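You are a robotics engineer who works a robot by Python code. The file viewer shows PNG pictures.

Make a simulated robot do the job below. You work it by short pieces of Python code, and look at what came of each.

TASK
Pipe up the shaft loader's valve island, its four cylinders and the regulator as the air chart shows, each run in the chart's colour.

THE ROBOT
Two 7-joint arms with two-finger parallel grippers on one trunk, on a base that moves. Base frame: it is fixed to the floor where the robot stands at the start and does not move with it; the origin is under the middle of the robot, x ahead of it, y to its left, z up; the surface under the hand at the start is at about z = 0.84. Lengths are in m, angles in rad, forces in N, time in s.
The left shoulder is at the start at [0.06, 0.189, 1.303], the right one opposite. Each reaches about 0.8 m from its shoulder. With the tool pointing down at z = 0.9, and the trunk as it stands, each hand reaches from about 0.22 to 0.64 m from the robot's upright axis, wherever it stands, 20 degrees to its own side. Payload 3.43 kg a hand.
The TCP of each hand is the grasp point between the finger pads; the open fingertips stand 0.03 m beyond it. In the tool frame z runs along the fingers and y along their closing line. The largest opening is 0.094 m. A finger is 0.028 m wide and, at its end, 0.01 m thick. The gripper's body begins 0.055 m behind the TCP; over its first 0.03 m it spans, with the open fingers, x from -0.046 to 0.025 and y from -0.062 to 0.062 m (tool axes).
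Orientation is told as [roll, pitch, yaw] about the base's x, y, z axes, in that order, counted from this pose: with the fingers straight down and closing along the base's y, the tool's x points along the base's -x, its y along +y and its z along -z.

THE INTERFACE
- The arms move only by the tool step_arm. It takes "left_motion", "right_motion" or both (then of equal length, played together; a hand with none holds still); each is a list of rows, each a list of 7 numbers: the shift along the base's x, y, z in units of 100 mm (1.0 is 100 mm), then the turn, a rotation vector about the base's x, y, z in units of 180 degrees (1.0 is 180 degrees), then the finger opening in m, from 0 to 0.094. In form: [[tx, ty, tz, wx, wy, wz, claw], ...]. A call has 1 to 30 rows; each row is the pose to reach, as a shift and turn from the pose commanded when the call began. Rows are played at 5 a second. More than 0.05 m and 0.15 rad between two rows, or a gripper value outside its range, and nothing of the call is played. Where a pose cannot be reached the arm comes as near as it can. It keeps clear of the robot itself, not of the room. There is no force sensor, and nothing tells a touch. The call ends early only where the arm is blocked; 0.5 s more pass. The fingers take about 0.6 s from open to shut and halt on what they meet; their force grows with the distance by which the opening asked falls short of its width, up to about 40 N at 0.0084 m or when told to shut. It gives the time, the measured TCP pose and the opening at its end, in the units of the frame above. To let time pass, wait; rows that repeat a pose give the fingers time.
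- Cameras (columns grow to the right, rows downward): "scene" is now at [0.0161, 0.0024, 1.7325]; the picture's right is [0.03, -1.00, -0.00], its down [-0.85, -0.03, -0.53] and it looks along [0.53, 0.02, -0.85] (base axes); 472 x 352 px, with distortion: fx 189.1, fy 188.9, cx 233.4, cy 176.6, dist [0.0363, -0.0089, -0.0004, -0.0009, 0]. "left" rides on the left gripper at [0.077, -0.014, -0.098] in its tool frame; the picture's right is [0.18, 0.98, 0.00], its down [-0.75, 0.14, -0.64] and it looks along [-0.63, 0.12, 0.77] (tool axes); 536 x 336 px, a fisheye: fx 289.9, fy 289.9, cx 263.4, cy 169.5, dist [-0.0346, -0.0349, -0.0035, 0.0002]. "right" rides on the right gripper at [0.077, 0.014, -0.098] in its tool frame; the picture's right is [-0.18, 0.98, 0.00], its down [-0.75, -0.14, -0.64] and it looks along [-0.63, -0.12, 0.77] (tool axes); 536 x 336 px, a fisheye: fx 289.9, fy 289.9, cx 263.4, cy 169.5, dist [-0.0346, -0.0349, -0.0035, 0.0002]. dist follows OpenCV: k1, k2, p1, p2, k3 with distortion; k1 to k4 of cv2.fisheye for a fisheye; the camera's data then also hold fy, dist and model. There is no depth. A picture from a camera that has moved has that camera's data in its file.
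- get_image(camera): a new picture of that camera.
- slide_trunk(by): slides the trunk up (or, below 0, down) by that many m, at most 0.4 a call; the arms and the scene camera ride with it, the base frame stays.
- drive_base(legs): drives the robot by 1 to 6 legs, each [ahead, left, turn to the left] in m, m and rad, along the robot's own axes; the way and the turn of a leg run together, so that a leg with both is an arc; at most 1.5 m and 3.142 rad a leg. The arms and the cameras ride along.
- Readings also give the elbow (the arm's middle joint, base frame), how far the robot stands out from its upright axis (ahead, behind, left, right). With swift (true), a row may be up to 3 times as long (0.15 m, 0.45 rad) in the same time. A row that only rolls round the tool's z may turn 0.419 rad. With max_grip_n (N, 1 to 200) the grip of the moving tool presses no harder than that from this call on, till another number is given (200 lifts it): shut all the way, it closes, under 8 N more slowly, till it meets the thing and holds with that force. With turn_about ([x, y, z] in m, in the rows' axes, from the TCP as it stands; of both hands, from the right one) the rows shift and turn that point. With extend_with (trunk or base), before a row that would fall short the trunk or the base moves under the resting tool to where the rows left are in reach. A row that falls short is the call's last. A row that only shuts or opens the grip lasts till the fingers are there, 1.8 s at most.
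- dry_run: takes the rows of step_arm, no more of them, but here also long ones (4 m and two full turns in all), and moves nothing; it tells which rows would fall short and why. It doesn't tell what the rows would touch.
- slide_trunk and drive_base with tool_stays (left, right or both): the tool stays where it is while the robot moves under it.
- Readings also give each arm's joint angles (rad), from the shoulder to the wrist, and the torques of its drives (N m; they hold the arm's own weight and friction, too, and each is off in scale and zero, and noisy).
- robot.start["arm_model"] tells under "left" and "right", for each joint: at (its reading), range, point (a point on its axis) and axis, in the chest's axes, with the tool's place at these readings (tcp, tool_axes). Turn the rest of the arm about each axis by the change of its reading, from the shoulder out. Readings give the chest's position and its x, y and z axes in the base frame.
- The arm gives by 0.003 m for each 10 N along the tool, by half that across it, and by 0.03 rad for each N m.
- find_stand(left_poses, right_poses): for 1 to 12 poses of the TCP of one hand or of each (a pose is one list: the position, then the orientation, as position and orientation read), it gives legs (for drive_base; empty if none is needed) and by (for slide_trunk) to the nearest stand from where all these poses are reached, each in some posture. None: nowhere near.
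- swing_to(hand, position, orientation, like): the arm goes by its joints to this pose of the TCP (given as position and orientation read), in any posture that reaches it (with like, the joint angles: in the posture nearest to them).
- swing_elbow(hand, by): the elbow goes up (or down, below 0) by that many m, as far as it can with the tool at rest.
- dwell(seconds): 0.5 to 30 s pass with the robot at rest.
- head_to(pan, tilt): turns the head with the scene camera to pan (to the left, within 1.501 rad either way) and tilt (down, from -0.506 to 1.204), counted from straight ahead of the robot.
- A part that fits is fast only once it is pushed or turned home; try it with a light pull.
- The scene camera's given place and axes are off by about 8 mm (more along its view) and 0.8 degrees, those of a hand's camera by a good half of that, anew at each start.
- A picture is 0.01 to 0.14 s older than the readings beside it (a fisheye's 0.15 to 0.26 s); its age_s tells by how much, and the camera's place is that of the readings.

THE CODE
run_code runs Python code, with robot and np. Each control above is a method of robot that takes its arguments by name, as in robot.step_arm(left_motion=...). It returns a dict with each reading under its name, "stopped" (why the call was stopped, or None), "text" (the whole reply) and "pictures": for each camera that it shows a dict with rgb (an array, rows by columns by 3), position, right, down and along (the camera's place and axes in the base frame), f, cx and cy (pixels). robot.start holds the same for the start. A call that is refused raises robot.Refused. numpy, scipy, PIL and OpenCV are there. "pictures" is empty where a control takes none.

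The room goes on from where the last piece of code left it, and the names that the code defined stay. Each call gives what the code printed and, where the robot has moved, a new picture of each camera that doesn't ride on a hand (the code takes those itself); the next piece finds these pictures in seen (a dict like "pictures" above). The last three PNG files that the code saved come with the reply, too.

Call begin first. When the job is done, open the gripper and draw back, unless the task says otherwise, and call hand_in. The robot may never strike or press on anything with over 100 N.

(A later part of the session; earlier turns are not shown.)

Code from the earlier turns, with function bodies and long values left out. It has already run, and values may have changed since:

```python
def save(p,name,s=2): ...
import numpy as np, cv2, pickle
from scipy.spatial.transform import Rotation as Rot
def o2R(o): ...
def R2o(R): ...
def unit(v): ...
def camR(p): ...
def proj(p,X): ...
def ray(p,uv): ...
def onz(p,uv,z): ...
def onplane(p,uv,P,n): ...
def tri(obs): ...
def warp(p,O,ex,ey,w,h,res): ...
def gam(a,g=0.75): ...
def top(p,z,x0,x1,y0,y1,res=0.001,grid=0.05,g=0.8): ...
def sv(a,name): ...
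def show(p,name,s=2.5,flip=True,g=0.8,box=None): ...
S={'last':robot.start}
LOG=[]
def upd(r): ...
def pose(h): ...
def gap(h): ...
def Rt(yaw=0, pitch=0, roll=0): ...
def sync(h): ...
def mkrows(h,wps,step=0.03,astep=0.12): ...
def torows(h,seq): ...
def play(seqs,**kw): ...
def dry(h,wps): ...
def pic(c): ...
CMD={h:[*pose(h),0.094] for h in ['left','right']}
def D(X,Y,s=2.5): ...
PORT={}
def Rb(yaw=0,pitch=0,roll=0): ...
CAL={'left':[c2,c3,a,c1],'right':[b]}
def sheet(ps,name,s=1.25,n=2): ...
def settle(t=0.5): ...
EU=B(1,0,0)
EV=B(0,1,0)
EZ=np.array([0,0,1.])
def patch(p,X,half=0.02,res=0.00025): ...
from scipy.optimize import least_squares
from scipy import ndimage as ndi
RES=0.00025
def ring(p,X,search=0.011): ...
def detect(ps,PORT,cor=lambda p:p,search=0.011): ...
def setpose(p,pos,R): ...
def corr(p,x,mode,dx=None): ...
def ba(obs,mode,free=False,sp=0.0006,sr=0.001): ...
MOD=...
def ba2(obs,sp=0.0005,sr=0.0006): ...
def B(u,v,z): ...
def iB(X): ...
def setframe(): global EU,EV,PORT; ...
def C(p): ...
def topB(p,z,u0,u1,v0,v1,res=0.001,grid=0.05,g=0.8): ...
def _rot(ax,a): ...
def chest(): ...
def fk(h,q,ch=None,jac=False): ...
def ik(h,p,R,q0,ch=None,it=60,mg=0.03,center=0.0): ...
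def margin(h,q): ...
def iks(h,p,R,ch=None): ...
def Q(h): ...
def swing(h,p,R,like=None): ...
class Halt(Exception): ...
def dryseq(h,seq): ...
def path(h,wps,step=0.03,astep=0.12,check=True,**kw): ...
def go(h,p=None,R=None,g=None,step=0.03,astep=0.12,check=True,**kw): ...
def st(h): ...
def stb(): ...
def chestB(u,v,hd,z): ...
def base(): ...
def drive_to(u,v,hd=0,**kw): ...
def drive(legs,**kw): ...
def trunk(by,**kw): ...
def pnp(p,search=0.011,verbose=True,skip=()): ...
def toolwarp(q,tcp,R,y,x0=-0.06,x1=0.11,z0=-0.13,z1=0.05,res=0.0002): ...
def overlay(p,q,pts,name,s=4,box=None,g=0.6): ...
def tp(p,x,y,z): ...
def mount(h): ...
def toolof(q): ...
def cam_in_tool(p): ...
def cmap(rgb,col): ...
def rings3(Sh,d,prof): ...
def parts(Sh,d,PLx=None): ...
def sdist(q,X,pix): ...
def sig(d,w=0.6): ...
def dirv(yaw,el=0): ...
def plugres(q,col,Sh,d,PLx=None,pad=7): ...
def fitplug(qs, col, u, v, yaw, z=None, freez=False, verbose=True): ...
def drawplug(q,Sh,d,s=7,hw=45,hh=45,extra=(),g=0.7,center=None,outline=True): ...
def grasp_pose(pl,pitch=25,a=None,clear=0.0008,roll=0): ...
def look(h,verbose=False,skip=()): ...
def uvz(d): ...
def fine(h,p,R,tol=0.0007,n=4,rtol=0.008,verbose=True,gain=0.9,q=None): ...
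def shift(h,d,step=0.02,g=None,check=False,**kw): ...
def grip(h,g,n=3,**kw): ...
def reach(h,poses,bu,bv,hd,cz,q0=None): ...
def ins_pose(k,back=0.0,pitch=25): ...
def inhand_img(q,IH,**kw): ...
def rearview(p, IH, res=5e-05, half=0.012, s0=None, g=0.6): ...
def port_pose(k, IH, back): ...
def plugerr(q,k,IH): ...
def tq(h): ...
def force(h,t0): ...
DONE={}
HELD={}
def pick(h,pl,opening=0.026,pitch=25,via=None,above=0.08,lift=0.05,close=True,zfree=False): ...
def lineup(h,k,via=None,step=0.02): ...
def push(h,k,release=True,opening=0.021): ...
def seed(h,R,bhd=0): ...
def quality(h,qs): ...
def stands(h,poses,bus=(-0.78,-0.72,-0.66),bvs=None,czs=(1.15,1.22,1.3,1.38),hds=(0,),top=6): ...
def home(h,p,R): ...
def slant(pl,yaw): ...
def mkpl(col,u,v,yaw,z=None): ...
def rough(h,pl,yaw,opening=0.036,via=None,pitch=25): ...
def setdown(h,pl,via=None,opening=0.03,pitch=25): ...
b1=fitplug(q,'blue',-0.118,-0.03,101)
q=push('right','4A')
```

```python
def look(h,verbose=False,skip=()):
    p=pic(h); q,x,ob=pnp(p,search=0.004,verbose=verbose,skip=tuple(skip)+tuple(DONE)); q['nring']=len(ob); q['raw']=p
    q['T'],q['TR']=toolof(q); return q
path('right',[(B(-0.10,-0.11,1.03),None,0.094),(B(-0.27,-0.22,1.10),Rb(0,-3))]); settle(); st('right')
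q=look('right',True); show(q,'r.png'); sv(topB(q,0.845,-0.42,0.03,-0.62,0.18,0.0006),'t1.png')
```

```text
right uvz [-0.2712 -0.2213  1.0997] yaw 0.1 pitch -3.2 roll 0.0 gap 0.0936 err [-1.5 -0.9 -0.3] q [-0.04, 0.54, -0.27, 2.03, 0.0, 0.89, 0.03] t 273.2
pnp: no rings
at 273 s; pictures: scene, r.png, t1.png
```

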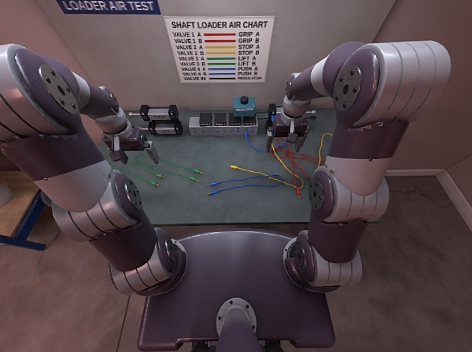

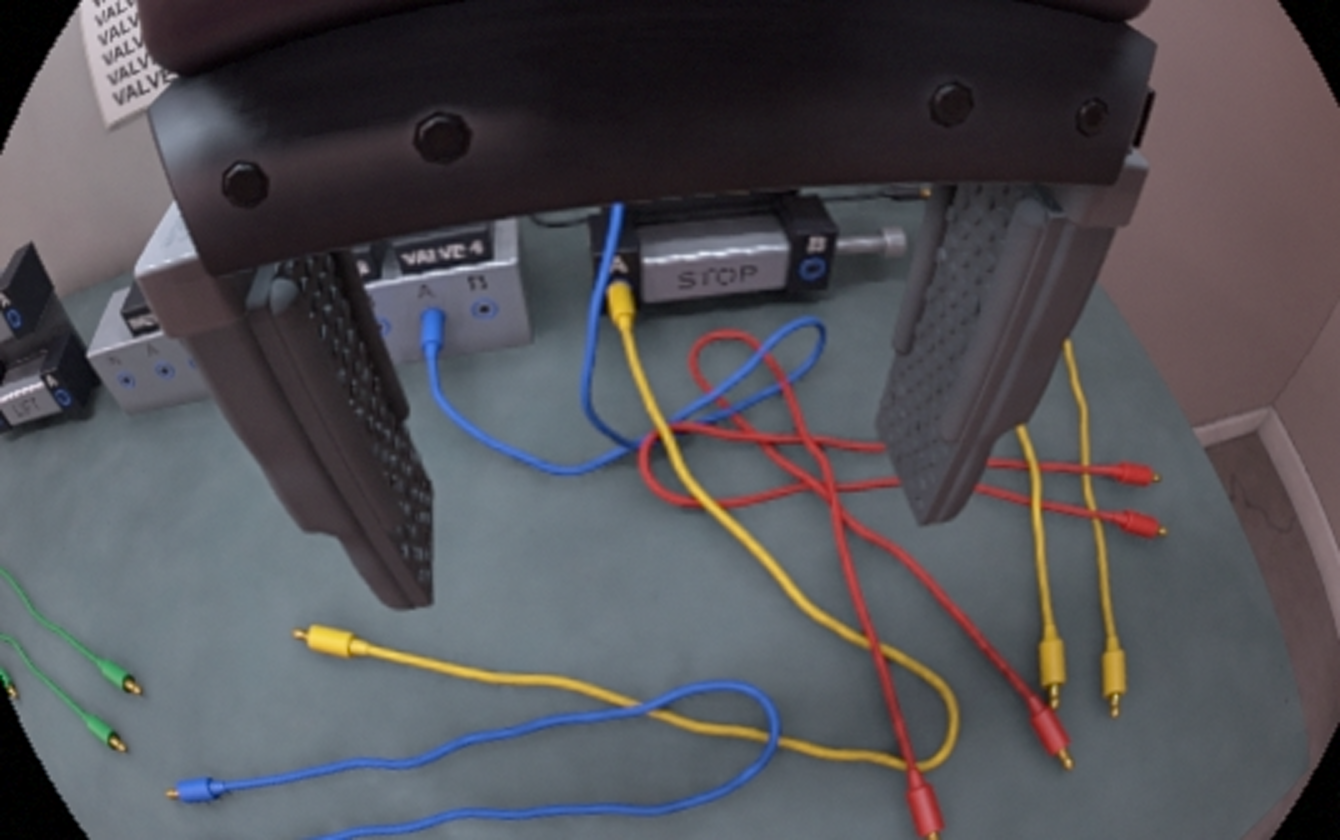

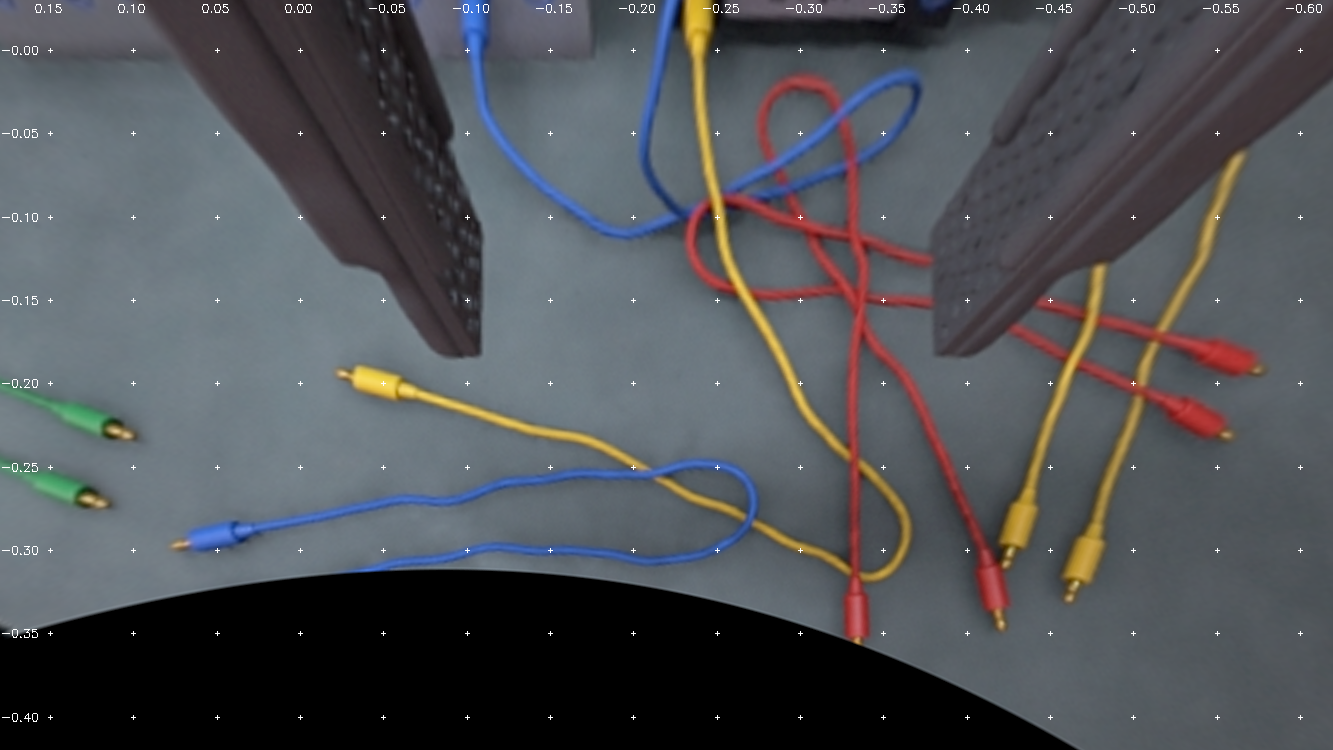

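```python
y2=fitplug(q,'yellow',-0.197,-0.033,77); gp=grasp_pose(y2)
o=stands('right',[gp,(gp[0]+EZ*0.08,gp[1]),ins_pose('2A'),ins_pose('2A',0.05)],bvs=(-0.05,0.05,0.15),bus=(-0.66,-0.70,-0.74),czs=(1.17,1.22,1.28),top=6)
```

```text
yellow plug u -0.1976 v -0.0364 yaw 75.2 z 0.8470 el 0.0 rms 0.105
m 0.26 u -0.66 v 0.05 hd 0 cz 1.17 [[0.02, 0.6, 0.75, 1.45, 1.1, 0.48, -2.36], [0.02, 0.45, 0.57, 1.66, 0.92, 0.54, -2.15], [-0.34, 1.04, 0.29, 1.02, -0.36, 0.4, 0.64]]
m 0.24 u -0.70 v 0.15 hd 0 cz 1.17 [[0.26, 0.81, 0.5, 1.37, 0.81, 0.62, -2.28], [0.26, 0.66, 0.37, 1.53, 0.71, 0.71, -2.14], [-0.13, 1.11, 0.25, 0.93, -0.13, 0.43, 0.24]]
m 0.23 u -0.66 v 0.05 hd 0 cz 1.22 [[0.02, 0.71, 0.85, 1.29, 1.18, 0.46, -2.45], [0.02, 0.54, 0.69, 1.54, 1.04, 0.5, -2.29], [-0.34, 1.17, 0.29, 0.94, -0.41, 0.36, 0.7]]
m 0.22 u -0.70 v 0.05 hd 0 cz 1.17 [[0.02, 0.75, 0.59, 1.38, 0.96, 0.53, -2.2], [0.02, 0.59, 0.46, 1.54, 0.81, 0.6, -2.02], [-0.31, 1.23, 0.16, 0.79, -0.25, 0.56, 0.5]]
m 0.22 u -0.66 v 0.05 hd 0 cz 1.28 [[0.02, 0.88, 0.92, 1.07, 1.23, 0.45, -2.51], [0.02, 0.66, 0.82, 1.35, 1.15, 0.47, -2.42], [-0.34, 1.36, 0.26, 0.81, -0.44, 0.33, 0.73]]
m 0.21 u -0.66 v -0.05 hd 0 cz 1.17 [[-0.24, 0.62, 0.75, 1.4, 1.2, 0.41, -2.2], [-0.24, 0.48, 0.57, 1.61, 0.98, 0.46, -1.95], [-0.51, 1.26, 0.13, 0.77, -0.36, 0.62, 0.76]]
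at 273 s; pictures: none, as the robot has not moved
```

```python
drive_to(-0.70,0.08,0)
q=pick('right',y2,opening=0.03); st('right')
```

```text
base uv [-0.703  0.08 ] heading 0.1 chest z 1.1802 stands out [0.486, 0.246, 0.38, 0.255]
yellow plug u -0.1970 v -0.0360 yaw 75.0 z 0.8470 el -0.0 rms 0.058
yellow plug u -0.1971 v -0.0362 yaw 75.1 z 0.8470 el -0.0 rms 0.069
yellow plug u -0.1971 v -0.0363 yaw 75.0 z 0.8470 el -0.0 rms 0.083
in tool before closing [-12.9   0.6  36.1] [-0.905  0.004  0.425]
gap 0.0123
gap 0.0123
right uvz [-0.2034 -0.0646  0.9261] yaw 74.9 pitch 25.2 roll -0.2 gap 0.0123 err [ 1.1 -2.   2. ] q [0.1, 0.92, -0.01, 1.82, 0.96, 0.54, -2.27] t 285.3
at 285 s; pictures: scene, pick.png
```

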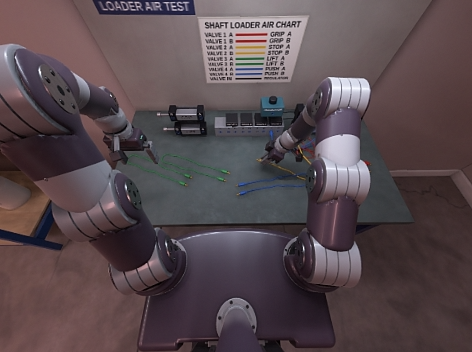

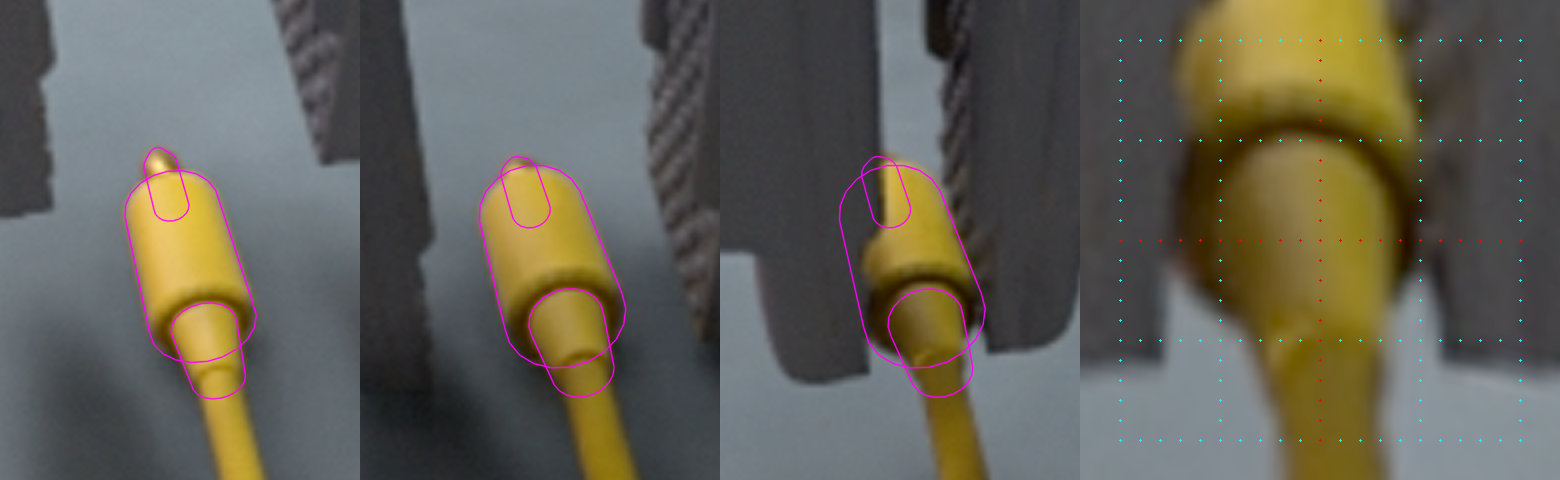

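```python
def adj(h,up=0,ax=0,lat=0):
    IH=HELD[h]; d=IH['d']; u_=unit(np.cross(d,[0,1,0])); u_=u_ if u_[2]<0 else -u_
    IH['Sh']=IH['Sh']+u_*up/1000+d*ax/1000+np.array([0,lat/1000,0])
adj('right',0.5,0.4)
q=lineup('right','2A',via=[(B(-0.17,-0.02,0.95),Rb(20,12)),(B(-0.13,0.03,0.94),Rb(0,15))])
q=push('right','2A'); show(q,'r.png')
```

```text
right uvz [-0.0449  0.0313  0.9067] yaw 0.1 pitch 25.3 roll 0.1 gap 0.0123 err [ 1.4 -0.6  0. ] q [-0.26, 1.3, -0.19, 1.26, -0.32, 0.36, 0.54] t 292.3
lined up 2A [-3.4 -0.2  0.4] rings 6
  cmd -14.4 shoulder [-14.7  -0.1   0.9] F [-0.3 -0.2  0.4] gap 0.0123 rings 6
  cmd -10.4 shoulder [-11.2  -0.2   0.5] F [ 2.5 -1.1 -0.2] gap 0.0123 rings 5
  cmd -7.4 shoulder [-7.7  0.   0.5] F [0.6 1.6 0.7] gap 0.0123 rings 5
  cmd -1.4 shoulder [-5.3  0.   0.6] F [ 8.4  2.  -0.4] gap 0.0123 rings 5
  cmd 1.6 shoulder [-1.4 -0.  -0. ] F [ 6.3  1.4 -0.2] gap 0.0123 rings 5
  cmd 4.6 shoulder [ 0.2 -0.1  0. ] F [11.8 -0.  -1.9] gap 0.0123 rings 5
  cmd 7.1 shoulder [ 0.8 -0.  -0.1] F [15.6  1.  -2.4] gap 0.0123 rings 5
  cmd -1.2 shoulder [ 1.  -0.1 -0. ] F [-4.1 -0.4  2.5] gap 0.0123 rings 5
  light pull: moved 0.3 mm
at 307 s; pictures: scene, push.png, r.png
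```

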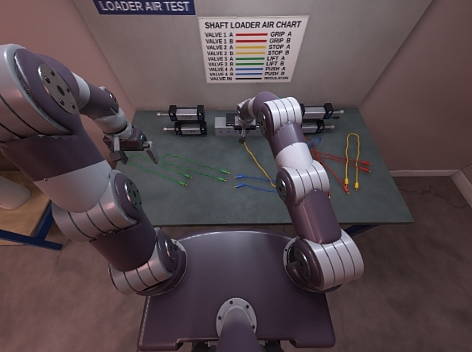

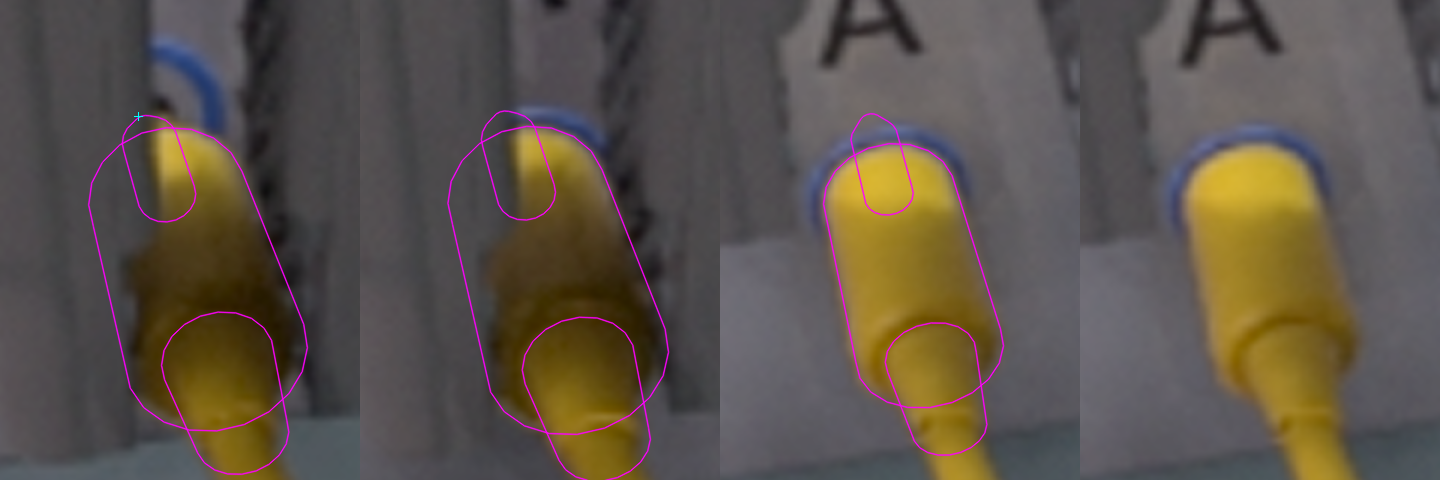

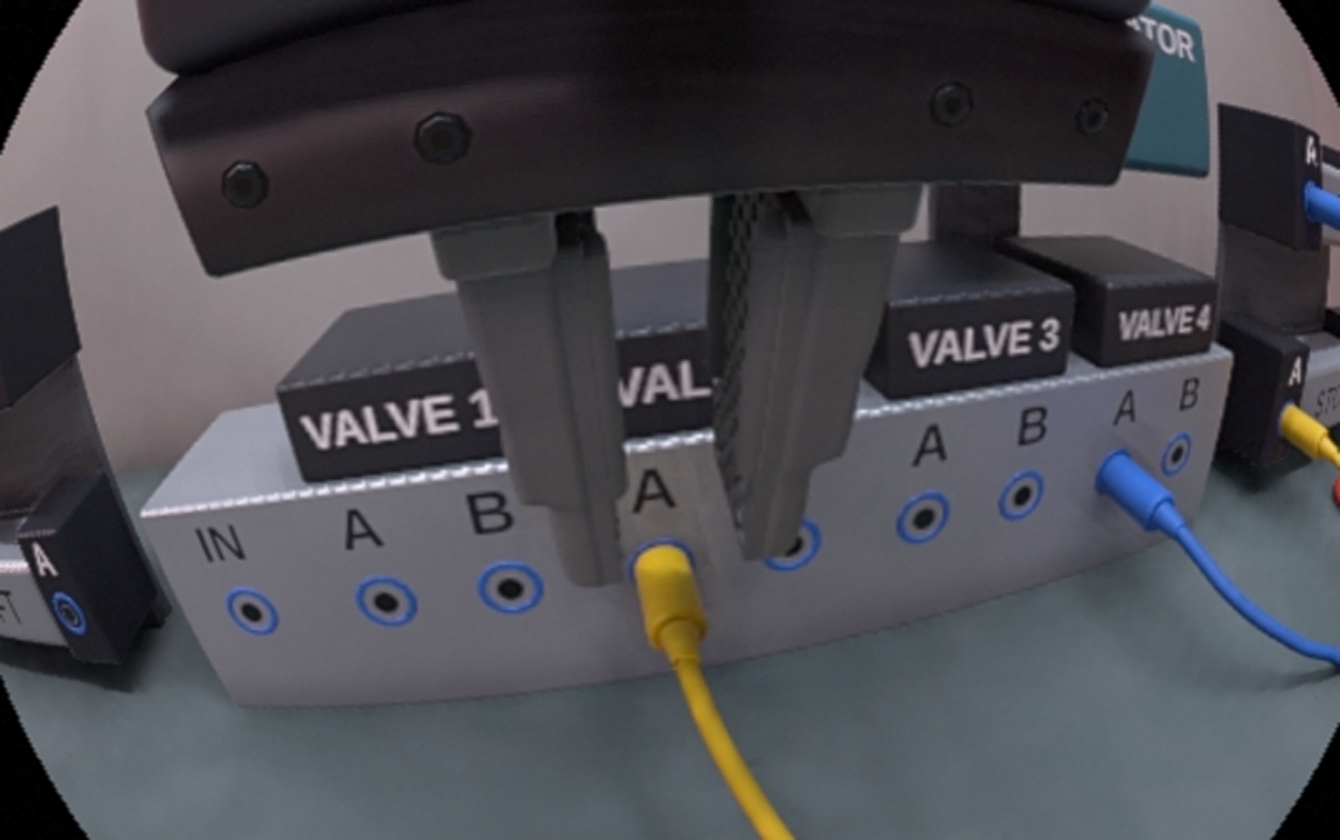

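```python
path('right',[(B(-0.10,0.02,1.02),None,0.094),(B(-0.30,-0.15,1.08),Rb(0,0))])
go('left',B(-0.30,0.25,1.07),Rb(0,0)); settle(); ql=look('left',True); sv(topB(ql,0.847,-0.42,0.03,-0.15,0.65,0.0006),'t1.png')
refs=[pnp(p,verbose=False)[0] for p in CAL['left']+CAL['right']]
LET={}
def grey(a): return a.astype(np.float32).mean(2)
def lmatch(q,X,T,search=0.003):
    uv=proj(q,X)
    if not(14<uv[0]<522 and 10<uv[1]<326): return None
    d=X-q['position']
    if np.linalg.norm(d)>0.33 or unit(d)@EU<0.5: return None
    a=grey(patch(q,X,0.008+search)); m=cv2.matchTemplate(a,T,cv2.TM_CCOEFF_NORMED)
    i,j=np.unravel_index(m.argmax(),m.shape)
    if i in(0,m.shape[0]-1) or j in(0,m.shape[1]-1): return None
    di=0.5*(m[i-1,j]-m[i+1,j])/(m[i-1,j]-2*m[i,j]+m[i+1,j]); dj=0.5*(m[i,j-1]-m[i,j+1])/(m[i,j-1]-2*m[i,j]+m[i,j+1]); c=(m.shape[0]-1)/2
    return proj(q,X-EV*(j+dj-c)*RES-EZ*(i+di-c)*RES),m[i,j]
best={'IN':8,'1A':8,'1B':6,'2A':5,'2B':5,'3A':6,'3B':6,'4A':6,'4B':6,'SA':13,'SB':12,'PA':13,'PB':15,'LA':8,'GA':8,'LB':1,'GB':9}
ims=[]
for k,i in best.items():
    X=PORT[k]+EZ*0.021; T=ndi.gaussian_filter(grey(patch(refs[i],X,0.008)),1.5)
    ob=[]
    for r_ in refs:
        m=lmatch(r_,X,T)
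        if m and m[1]>0.85: ob.append((r_,m[0]))
    if len(ob)>=3:
        Y,e=tri(ob); print(k,len(ob),np.round(uvz(Y-X)*1000,2),np.abs(e).max())
    else: print(k,len(ob))
    LET[k]=(X,T); ims.append(cv2.resize(T,(130,130)))
ims.append(ims[0]*0); sv(gam(np.vstack([np.hstack(ims[:9]),np.hstack(ims[9:])]).astype(np.uint8)),'p.png')
```

```text
pnp: no rings
IN 2
1A 2
1B 2
2A 3 [-0.52 -0.1   0.25] 0.03
2B 5 [-0.48 -0.02  0.21] 0.08
3A 7 [-0.39 -0.04  0.12] 0.14
3B 4 [-0.38  0.04  0.14] 0.03
4A 4 [-0.3   0.15  0.14] 0.1
4B 6 [-0.29  0.09  0.06] 0.17
SA 6 [-0.4  -0.09  0.11] 0.12
SB 4 [-0.12  0.05 -0.02] 0.07
PA 4 [-0.37  0.02 -0.09] 0.09
PB 5 [-0.4   0.05  0.03] 0.08
LA 0
GA 2
LB 0
GB 0
at 312 s; pictures: scene, t1.png, p.png
```

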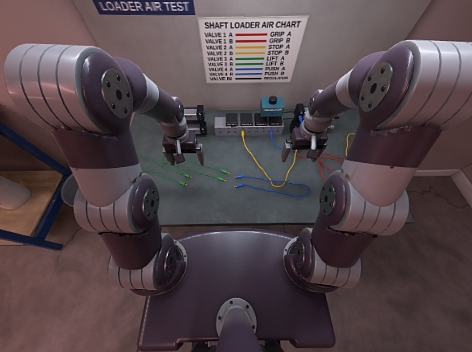

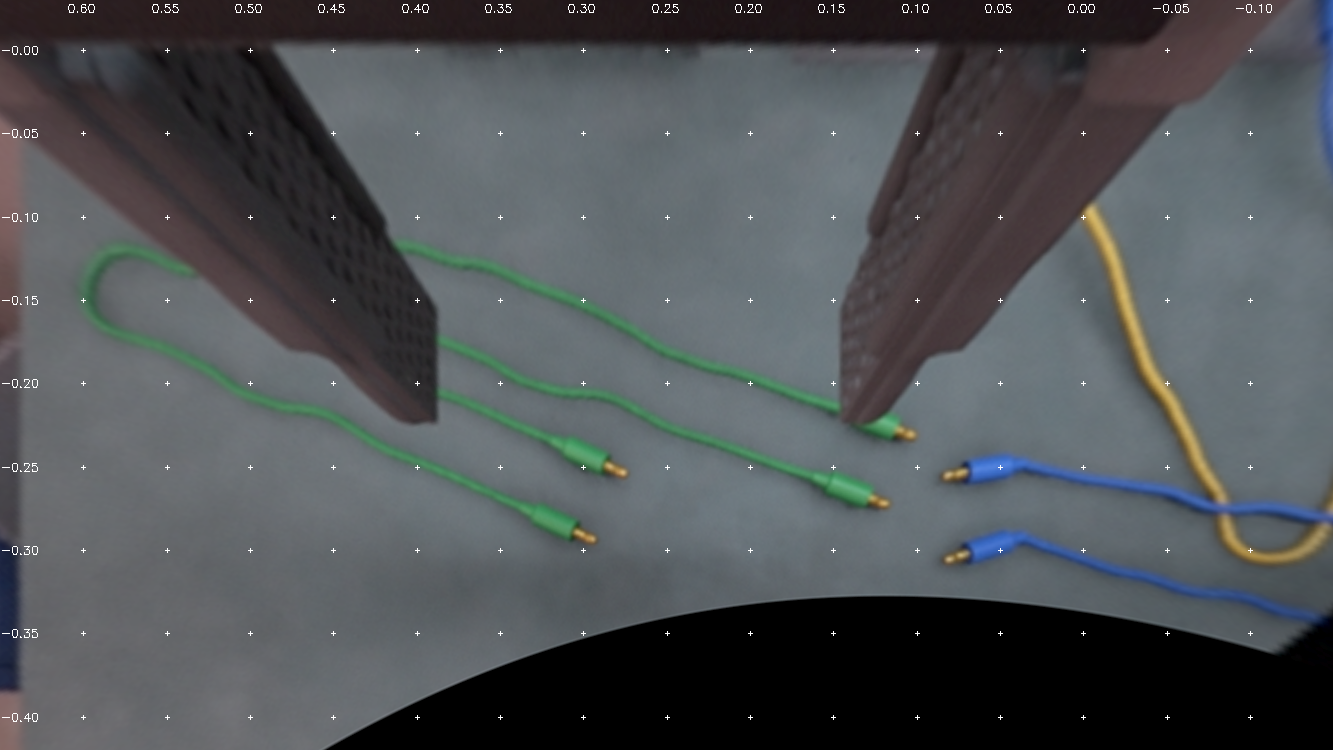

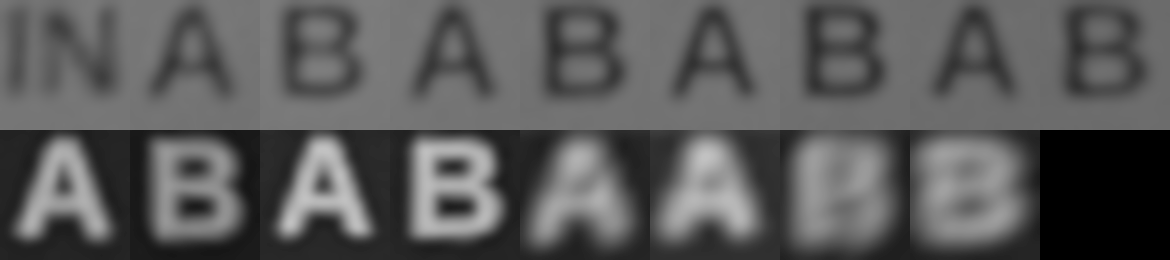

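```python
LM={}
for k in MOD:
    if k=='RG': continue
    src='IN' if k=='IN' else (('3' if k[0] in '1234' else 'P')+k[1])
    LM['l'+k]=(PORT[k]+EZ*0.0211-EU*0.00035+(EV*0.0 if k!='IN' else 0),LET[src][1])
def pnp(p,search=0.011,verbose=True,skip=()):
    q=C(p); ob=[(o[1],PORT[o[1]],o[2]) for o in detect([p],{k:v for k,v in PORT.items() if k not in skip},C,search)]
    for k,(X,T) in LM.items():
        m=lmatch(q,X,T,0.0035)
        if m and m[1]>0.86: ob.append((k,X,m[0]))
    if len(ob)<1:
        if verbose: print('pnp: no marks')
        return q,None,[]
    for it in range(5):
        X=np.array([o[1] for o in ob]); U=np.array([o[2] for o in ob])
        def mk(x): return setpose(q,q['position']+x[:3],Rot.from_rotvec(x[3:]).as_matrix()@camR(q))
        def f(x): return np.r_[(proj(mk(x),X)-U).ravel()/0.12,x[:3]/S.get('sp',0.001),x[3:]/S.get('sr',0.0012)]
        s=least_squares(f,np.zeros(6),x_scale=0.001,loss='soft_l1',f_scale=2)
        e=np.linalg.norm(proj(mk(s.x),X)-U,axis=1)
        if e.max()>0.5 and len(ob)>2: ob.pop(int(e.argmax()))
        else: break
    if verbose: print('pnp',[o[0] for o in ob],'res',np.round(e.max(),2),'d uvz mm',np.round(uvz(s.x[:3])*1000,1),'rot mrad',np.round(uvz(s.x[3:])*1000,1))
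    return mk(s.x),s.x,ob
for p in [CAL['left'][8],CAL['left'][1],LOG[-3],LOG[-2]]: pnp(p)
b3=fitplug(ql,'blue',-0.253,0.066,97); b4=fitplug(ql,'blue',-0.302,0.067,105)
gp=grasp_pose(b3)
o=stands('right',[gp,(gp[0]+EZ*0.08,gp[1])],bvs=(-0.05,0.08),bus=(-0.66,-0.70,-0.74),czs=(1.18,1.24,1.3),top=6)
```

```text
pnp ['IN', '1A', '2A', '2B', '3A', '3B', 'LA', 'GA', 'lIN', 'l1A', 'l2B', 'l3A', 'lGA'] res 0.19 d uvz mm [-0.4 -0.4 -0.1] rot mrad [0.8 0.4 0.4]
pnp ['IN', '1A', '1B', '2A', 'LA', 'GA', 'lGA'] res 0.12 d uvz mm [-0.  -0.  -0.6] rot mrad [ 0.9  0.5 -0.1]
pnp ['IN', '1A', '1B', '3A', '3B', 'lIN', 'l1A', 'l1B', 'l3A', 'l3B', 'l4A', 'l4B'] res 0.18 d uvz mm [ 0.8  0.3 -1.4] rot mrad [ 0.9 -0.4  0.6]
pnp ['IN', '1A', '1B', '3A', '3B', 'LA', 'lIN', 'l1A', 'l1B', 'l2A', 'l3A', 'l3B', 'l4A', 'l4B', 'lLA'] res 0.19 d uvz mm [-0.1 -0.2 -0.6] rot mrad [-0.3 -0.2 -0.1]
blue plug u -0.2529 v 0.0681 yaw 97.1 z 0.8470 el -0.0 rms 0.134
blue plug u -0.3010 v 0.0675 yaw 104.7 z 0.8470 el -0.0 rms 0.143
m 0.43 u -0.66 v 0.08 hd 0 cz 1.24 [[-0.17, 0.75, 0.88, 1.25, 1.1, 0.49, -2.57], [-0.17, 0.58, 0.7, 1.54, 1.01, 0.52, -2.45]]
m 0.41 u -0.66 v -0.05 hd 0 cz 1.18 [[-0.49, 0.76, 0.6, 1.37, 1.06, 0.47, -2.18], [-0.49, 0.6, 0.48, 1.54, 0.89, 0.53, -1.98]]
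m 0.40 u -0.70 v -0.05 hd 0 cz 1.24 [[-0.45, 1.06, 0.49, 1.15, 0.97, 0.51, -2.13], [-0.45, 0.85, 0.44, 1.33, 0.87, 0.55, -2.01]]
m 0.40 u -0.66 v -0.05 hd 0 cz 1.24 [[-0.49, 0.92, 0.66, 1.21, 1.16, 0.44, -2.29], [-0.49, 0.72, 0.57, 1.42, 1.02, 0.48, -2.14]]
m 0.38 u -0.66 v 0.08 hd 0 cz 1.18 [[-0.17, 0.62, 0.75, 1.47, 1.04, 0.51, -2.49], [-0.17, 0.48, 0.56, 1.69, 0.88, 0.58, -2.31]]
m 0.38 u -0.70 v 0.08 hd 0 cz 1.24 [[-0.16, 0.92, 0.63, 1.25, 0.98, 0.53, -2.44], [-0.16, 0.73, 0.54, 1.46, 0.88, 0.58, -2.32]]
at 312 s; pictures: none, as the robot has not moved
```

```python
go('left',B(-0.32,0.36,1.06),Rb(0,0))
q=pick('right',b3,opening=0.028,via=[(B(-0.27,-0.05,1.0),Rb(50,12))]); st('right')
```

```text
blue plug u -0.2540 v 0.0694 yaw 98.7 z 0.8470 el 0.0 rms 0.068
blue plug u -0.2533 v 0.0690 yaw 98.4 z 0.8470 el 0.0 rms 0.092
blue plug u -0.2540 v 0.0684 yaw 98.4 z 0.8470 el -0.0 rms 0.093
in tool before closing [-13.3   0.5  36. ] [-0.906  0.004  0.422]
gap 0.0126
gap 0.0126
right uvz [-0.2507  0.0413  0.9246] yaw 98.1 pitch 24.8 roll 0.4 gap 0.0126 err [ 0.3 -0.5  0.1] q [-0.15, 0.84, 0.14, 1.76, 0.87, 0.58, -2.34] t 325.9
at 326 s; pictures: scene, pick.png
```

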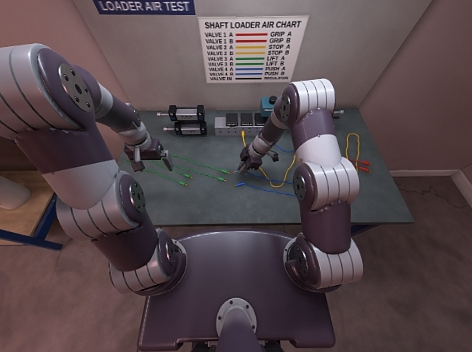

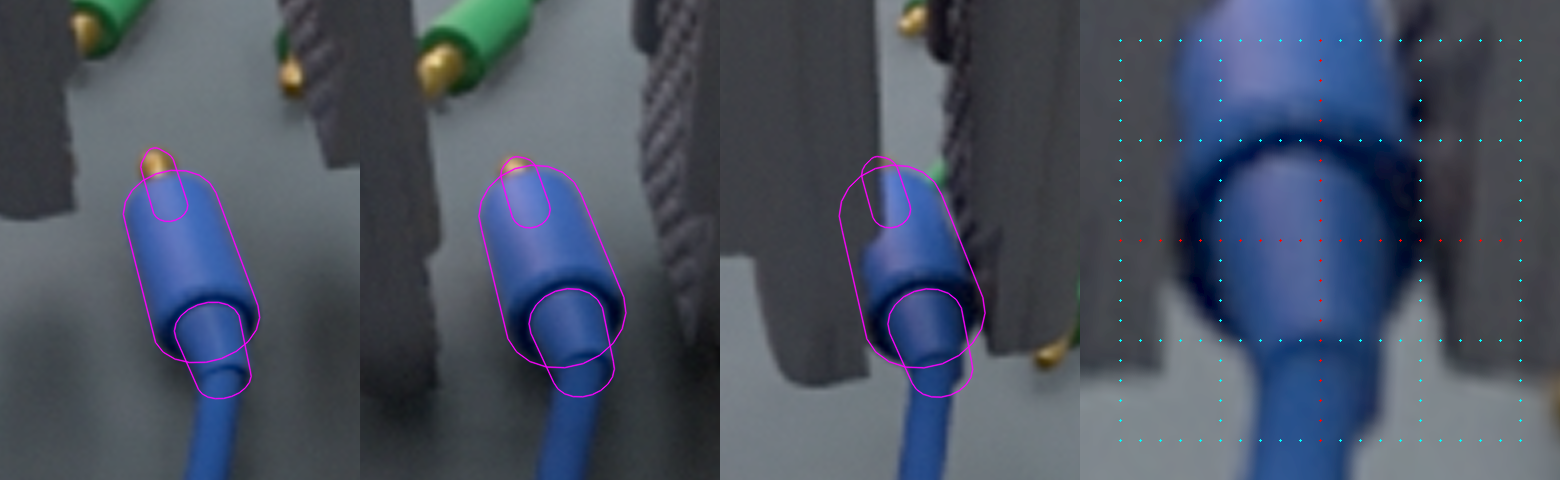

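```python
q=lineup('right','4B',via=[(B(-0.22,-0.04,0.97),Rb(45,12)),(B(-0.15,-0.13,0.96),Rb(0,12))])
q=push('right','4B'); show(q,'r.png')
```

```text
right uvz [-0.0454 -0.1496  0.9055] yaw -0.1 pitch 25.0 roll 0.2 gap 0.0126 err [ 2.  -2.  -0.4] q [0.09, 1.2, -0.08, 1.31, 0.14, 0.28, -0.21] t 333.5
lined up 4B [-3.9 -0.2 -0. ] rings 10
  cmd -14.9 shoulder [-15.7   0.   -1.1] F [0.  0.3 0.2] gap 0.0126 rings 10
  cmd -10.9 shoulder [-12.4  -0.2   0.4] F [0.9 1.3 0.8] gap 0.0126 rings 11
  cmd -7.9 shoulder [-10.4  -0.2   0.3] F [3.5 0.5 0.1] gap 0.0126 rings 11
Traceback (most recent call last):
  File "code53", line 3, in <module>
    q=push('right','4B'); show(q,'r.png')
Halt: tip seems not to enter
at 337 s; pictures: scene, push.png
```

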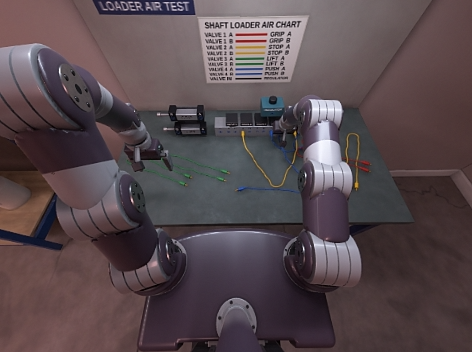

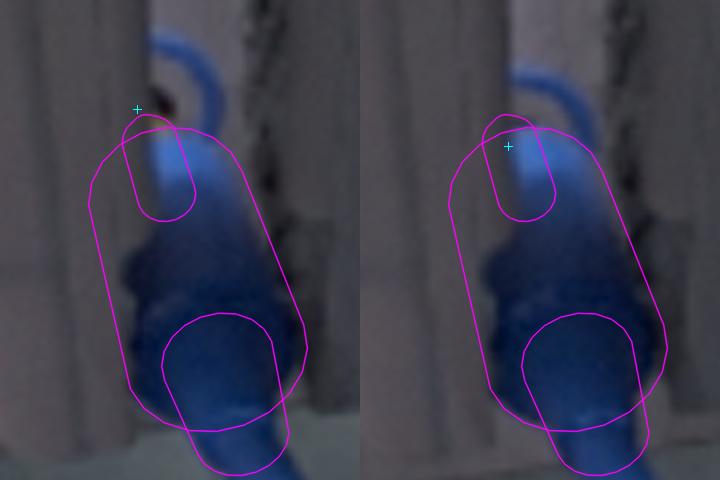

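```python
lib7=r'''
def push(h,k,release=True,opening=0.021,resume=False):
    IH=HELD[h]; q=look(h); ims=[inhand_img(q,IH,s=6,hw=30,hh=40,extra=[PORT[k]])]; e=plugerr(q,k,IH)[0]
    if not resume: S['t0']=tq(h); S['e0']=e[0]; S['tot']=0
    def stepu(d,lat=(0,0)):
        shift(h,EU*d+EV*lat[0]+EZ*lat[1],step=0.0025); settle(); q=look(h); S['tot']+=d*1000
        e=plugerr(q,k,IH); F=force(h,S['t0']); print('  cmd %.1f'%(S['e0']+S['tot']),'shoulder',np.round(e[0],1),'F',np.round(F,1),'gap',gap(h),'marks',q['nring'])
        return q,e[0],F
    for i in range(14):
        if e[0]<-13: d=0.003; lat=(-0.0006*np.clip(e[1],-1.5,1.5),-0.0006*np.clip(e[2],-1.5,1.5))
        elif e[0]<-9: d=0.004; lat=(0,0)
        elif e[0]<-6.5: d=0.005; lat=(0,0)
        else: d=0.003; lat=(0,0)
        q,e,F=stepu(d,lat)
        if (e[0]<-9.5 and F[0]>9) or (F[0]>24 and e[0]<-1.6):
            ims.append(inhand_img(q,IH,s=6,hw=30,hh=40,extra=[PORT[k]])); sv(np.hstack(ims),'push.png'); raise Halt('plug does not go in')
        if e[0]>-1.3 or F[0]>24: break
    ep=e[0]
    q,e,F=stepu(0.0025)
    ims.append(drawplug(q,PORT[k],EU,s=6,hw=30,hh=40)); eh=e[0]
    lead=(S['e0']+S['tot']-e[0])/1000
    q,e,F=stepu(-(lead+0.002))
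    held=abs(e[0]-eh)<1.0; print('  light pull: moved %.1f mm'%(e[0]-eh))
    shift(h,EU*0.002,step=0.003); settle()
    if release and held and eh>-1.6:
        grip(h,opening,3); shift(h,-EU*0.015+EZ*0.035,step=0.012); settle(); q=look(h)
        ims.append(drawplug(q,PORT[k],EU,s=6,hw=30,hh=40)); ims.append(drawplug(q,PORT[k],EU,s=6,hw=30,hh=40,outline=False))
        DONE[k]=IH['col']; HELD.pop(h)
    else: print('NOT RELEASED')
    sv(np.hstack(ims),'push.png'); return q
'''
open('lib7.py','w').write(lib7); exec(lib7)
_,_,J,_=fk('right',Q('right'),None,True)
S['t0']=tq('right')-J[:3].T@(EU*3.5); S['e0']=-17.9; S['tot']=10
q=push('right','4B',resume=True); show(q,'r.png')
```

```text
cmd -3.9 shoulder [-7.1 -0.2  0.4] F [4.5 0.2 0.2] gap 0.0126 marks 11
  cmd 1.1 shoulder [-5.  -0.2  0.5] F [12.   0.5 -1.6] gap 0.0126 marks 11
  cmd 4.1 shoulder [-0.8 -0.2  0.5] F [10.2  0.4 -0.6] gap 0.0126 marks 9
  cmd 6.6 shoulder [-0.8 -0.2  0.6] F [15.2  0.2 -2.2] gap 0.0126 marks 8
  cmd -2.8 shoulder [-0.9 -0.2  0.4] F [-7.7  0.2  1.5] gap 0.0126 marks 10
  light pull: moved -0.1 mm
at 347 s; pictures: scene, push.png, r.png
```

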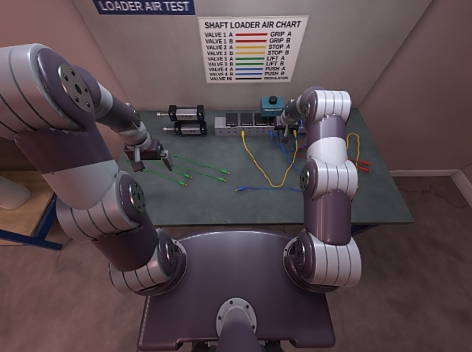

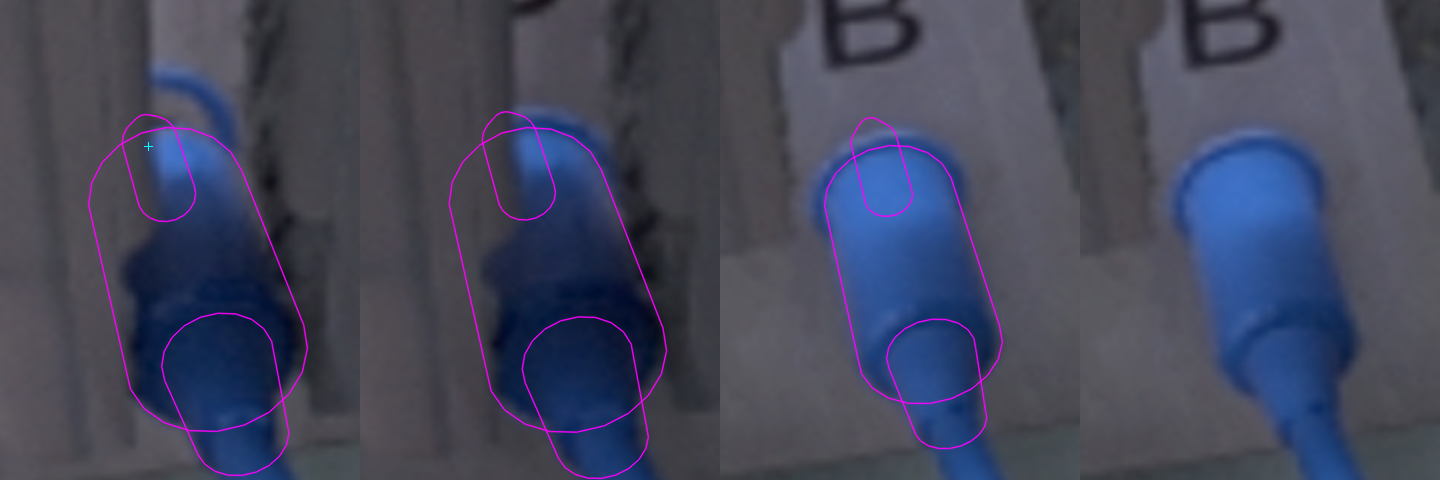

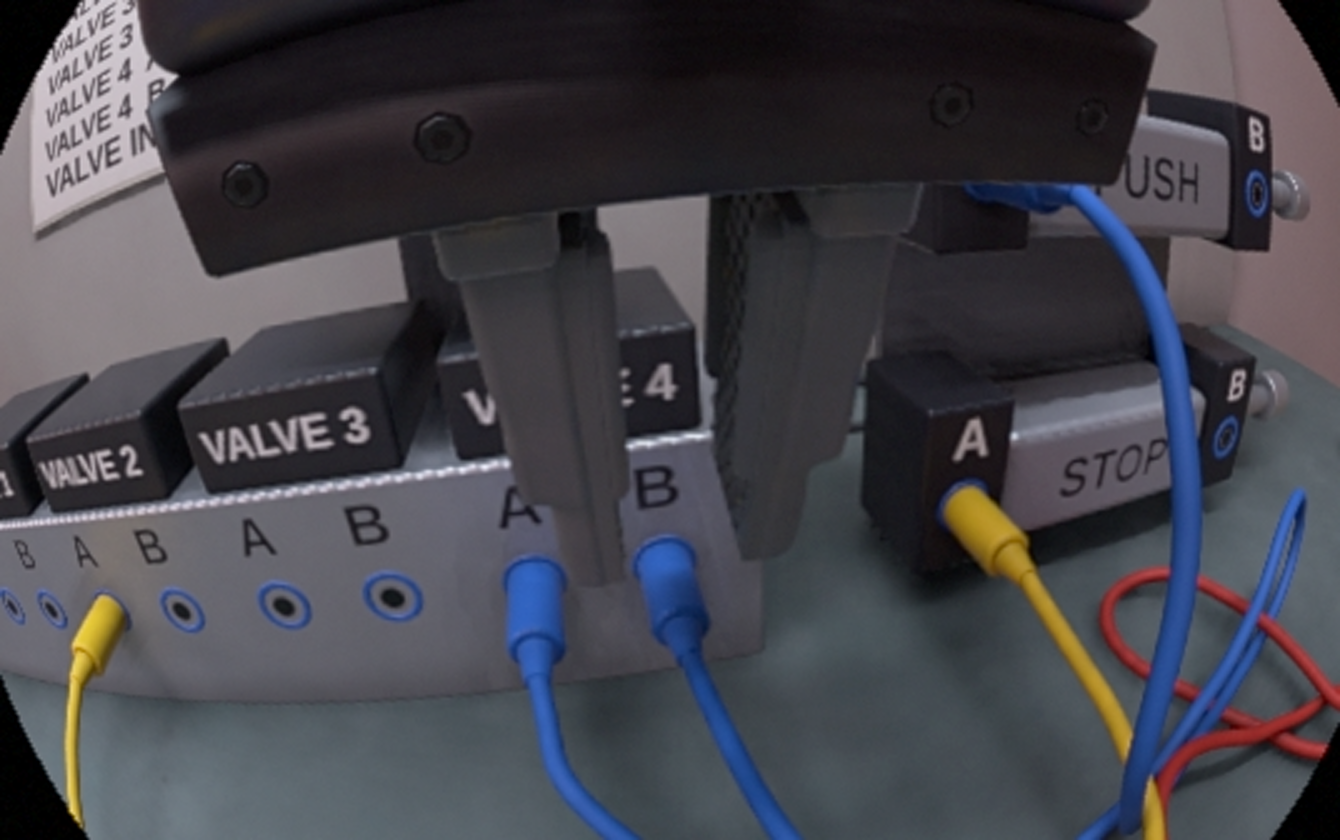

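```python
path('right',[(B(-0.10,-0.13,1.03),None,0.094),(B(-0.34,-0.18,1.10),Rb(0,-2))]); settle(); st('right')
q=look('right',True); sv(topB(q,0.845,-0.45,0.03,-0.62,0.18,0.0006),'t1.png')
go('left',B(-0.33,0.24,1.05),Rb(0,0)); settle(); ql=look('left',True); sv(topB(ql,0.847,-0.42,0.03,-0.15,0.65,0.0006),'t2.png')
```

```text
right uvz [-0.3407 -0.1794  1.1005] yaw 0.0 pitch -1.7 roll 0.1 gap 0.0934 err [-0.5  0.8  0.5] q [0.24, 0.24, -0.02, 2.18, -0.0, 0.77, -0.23] t 350.4
pnp: no marks
pnp: no marks
at 352 s; pictures: scene, t1.png, t2.png
```

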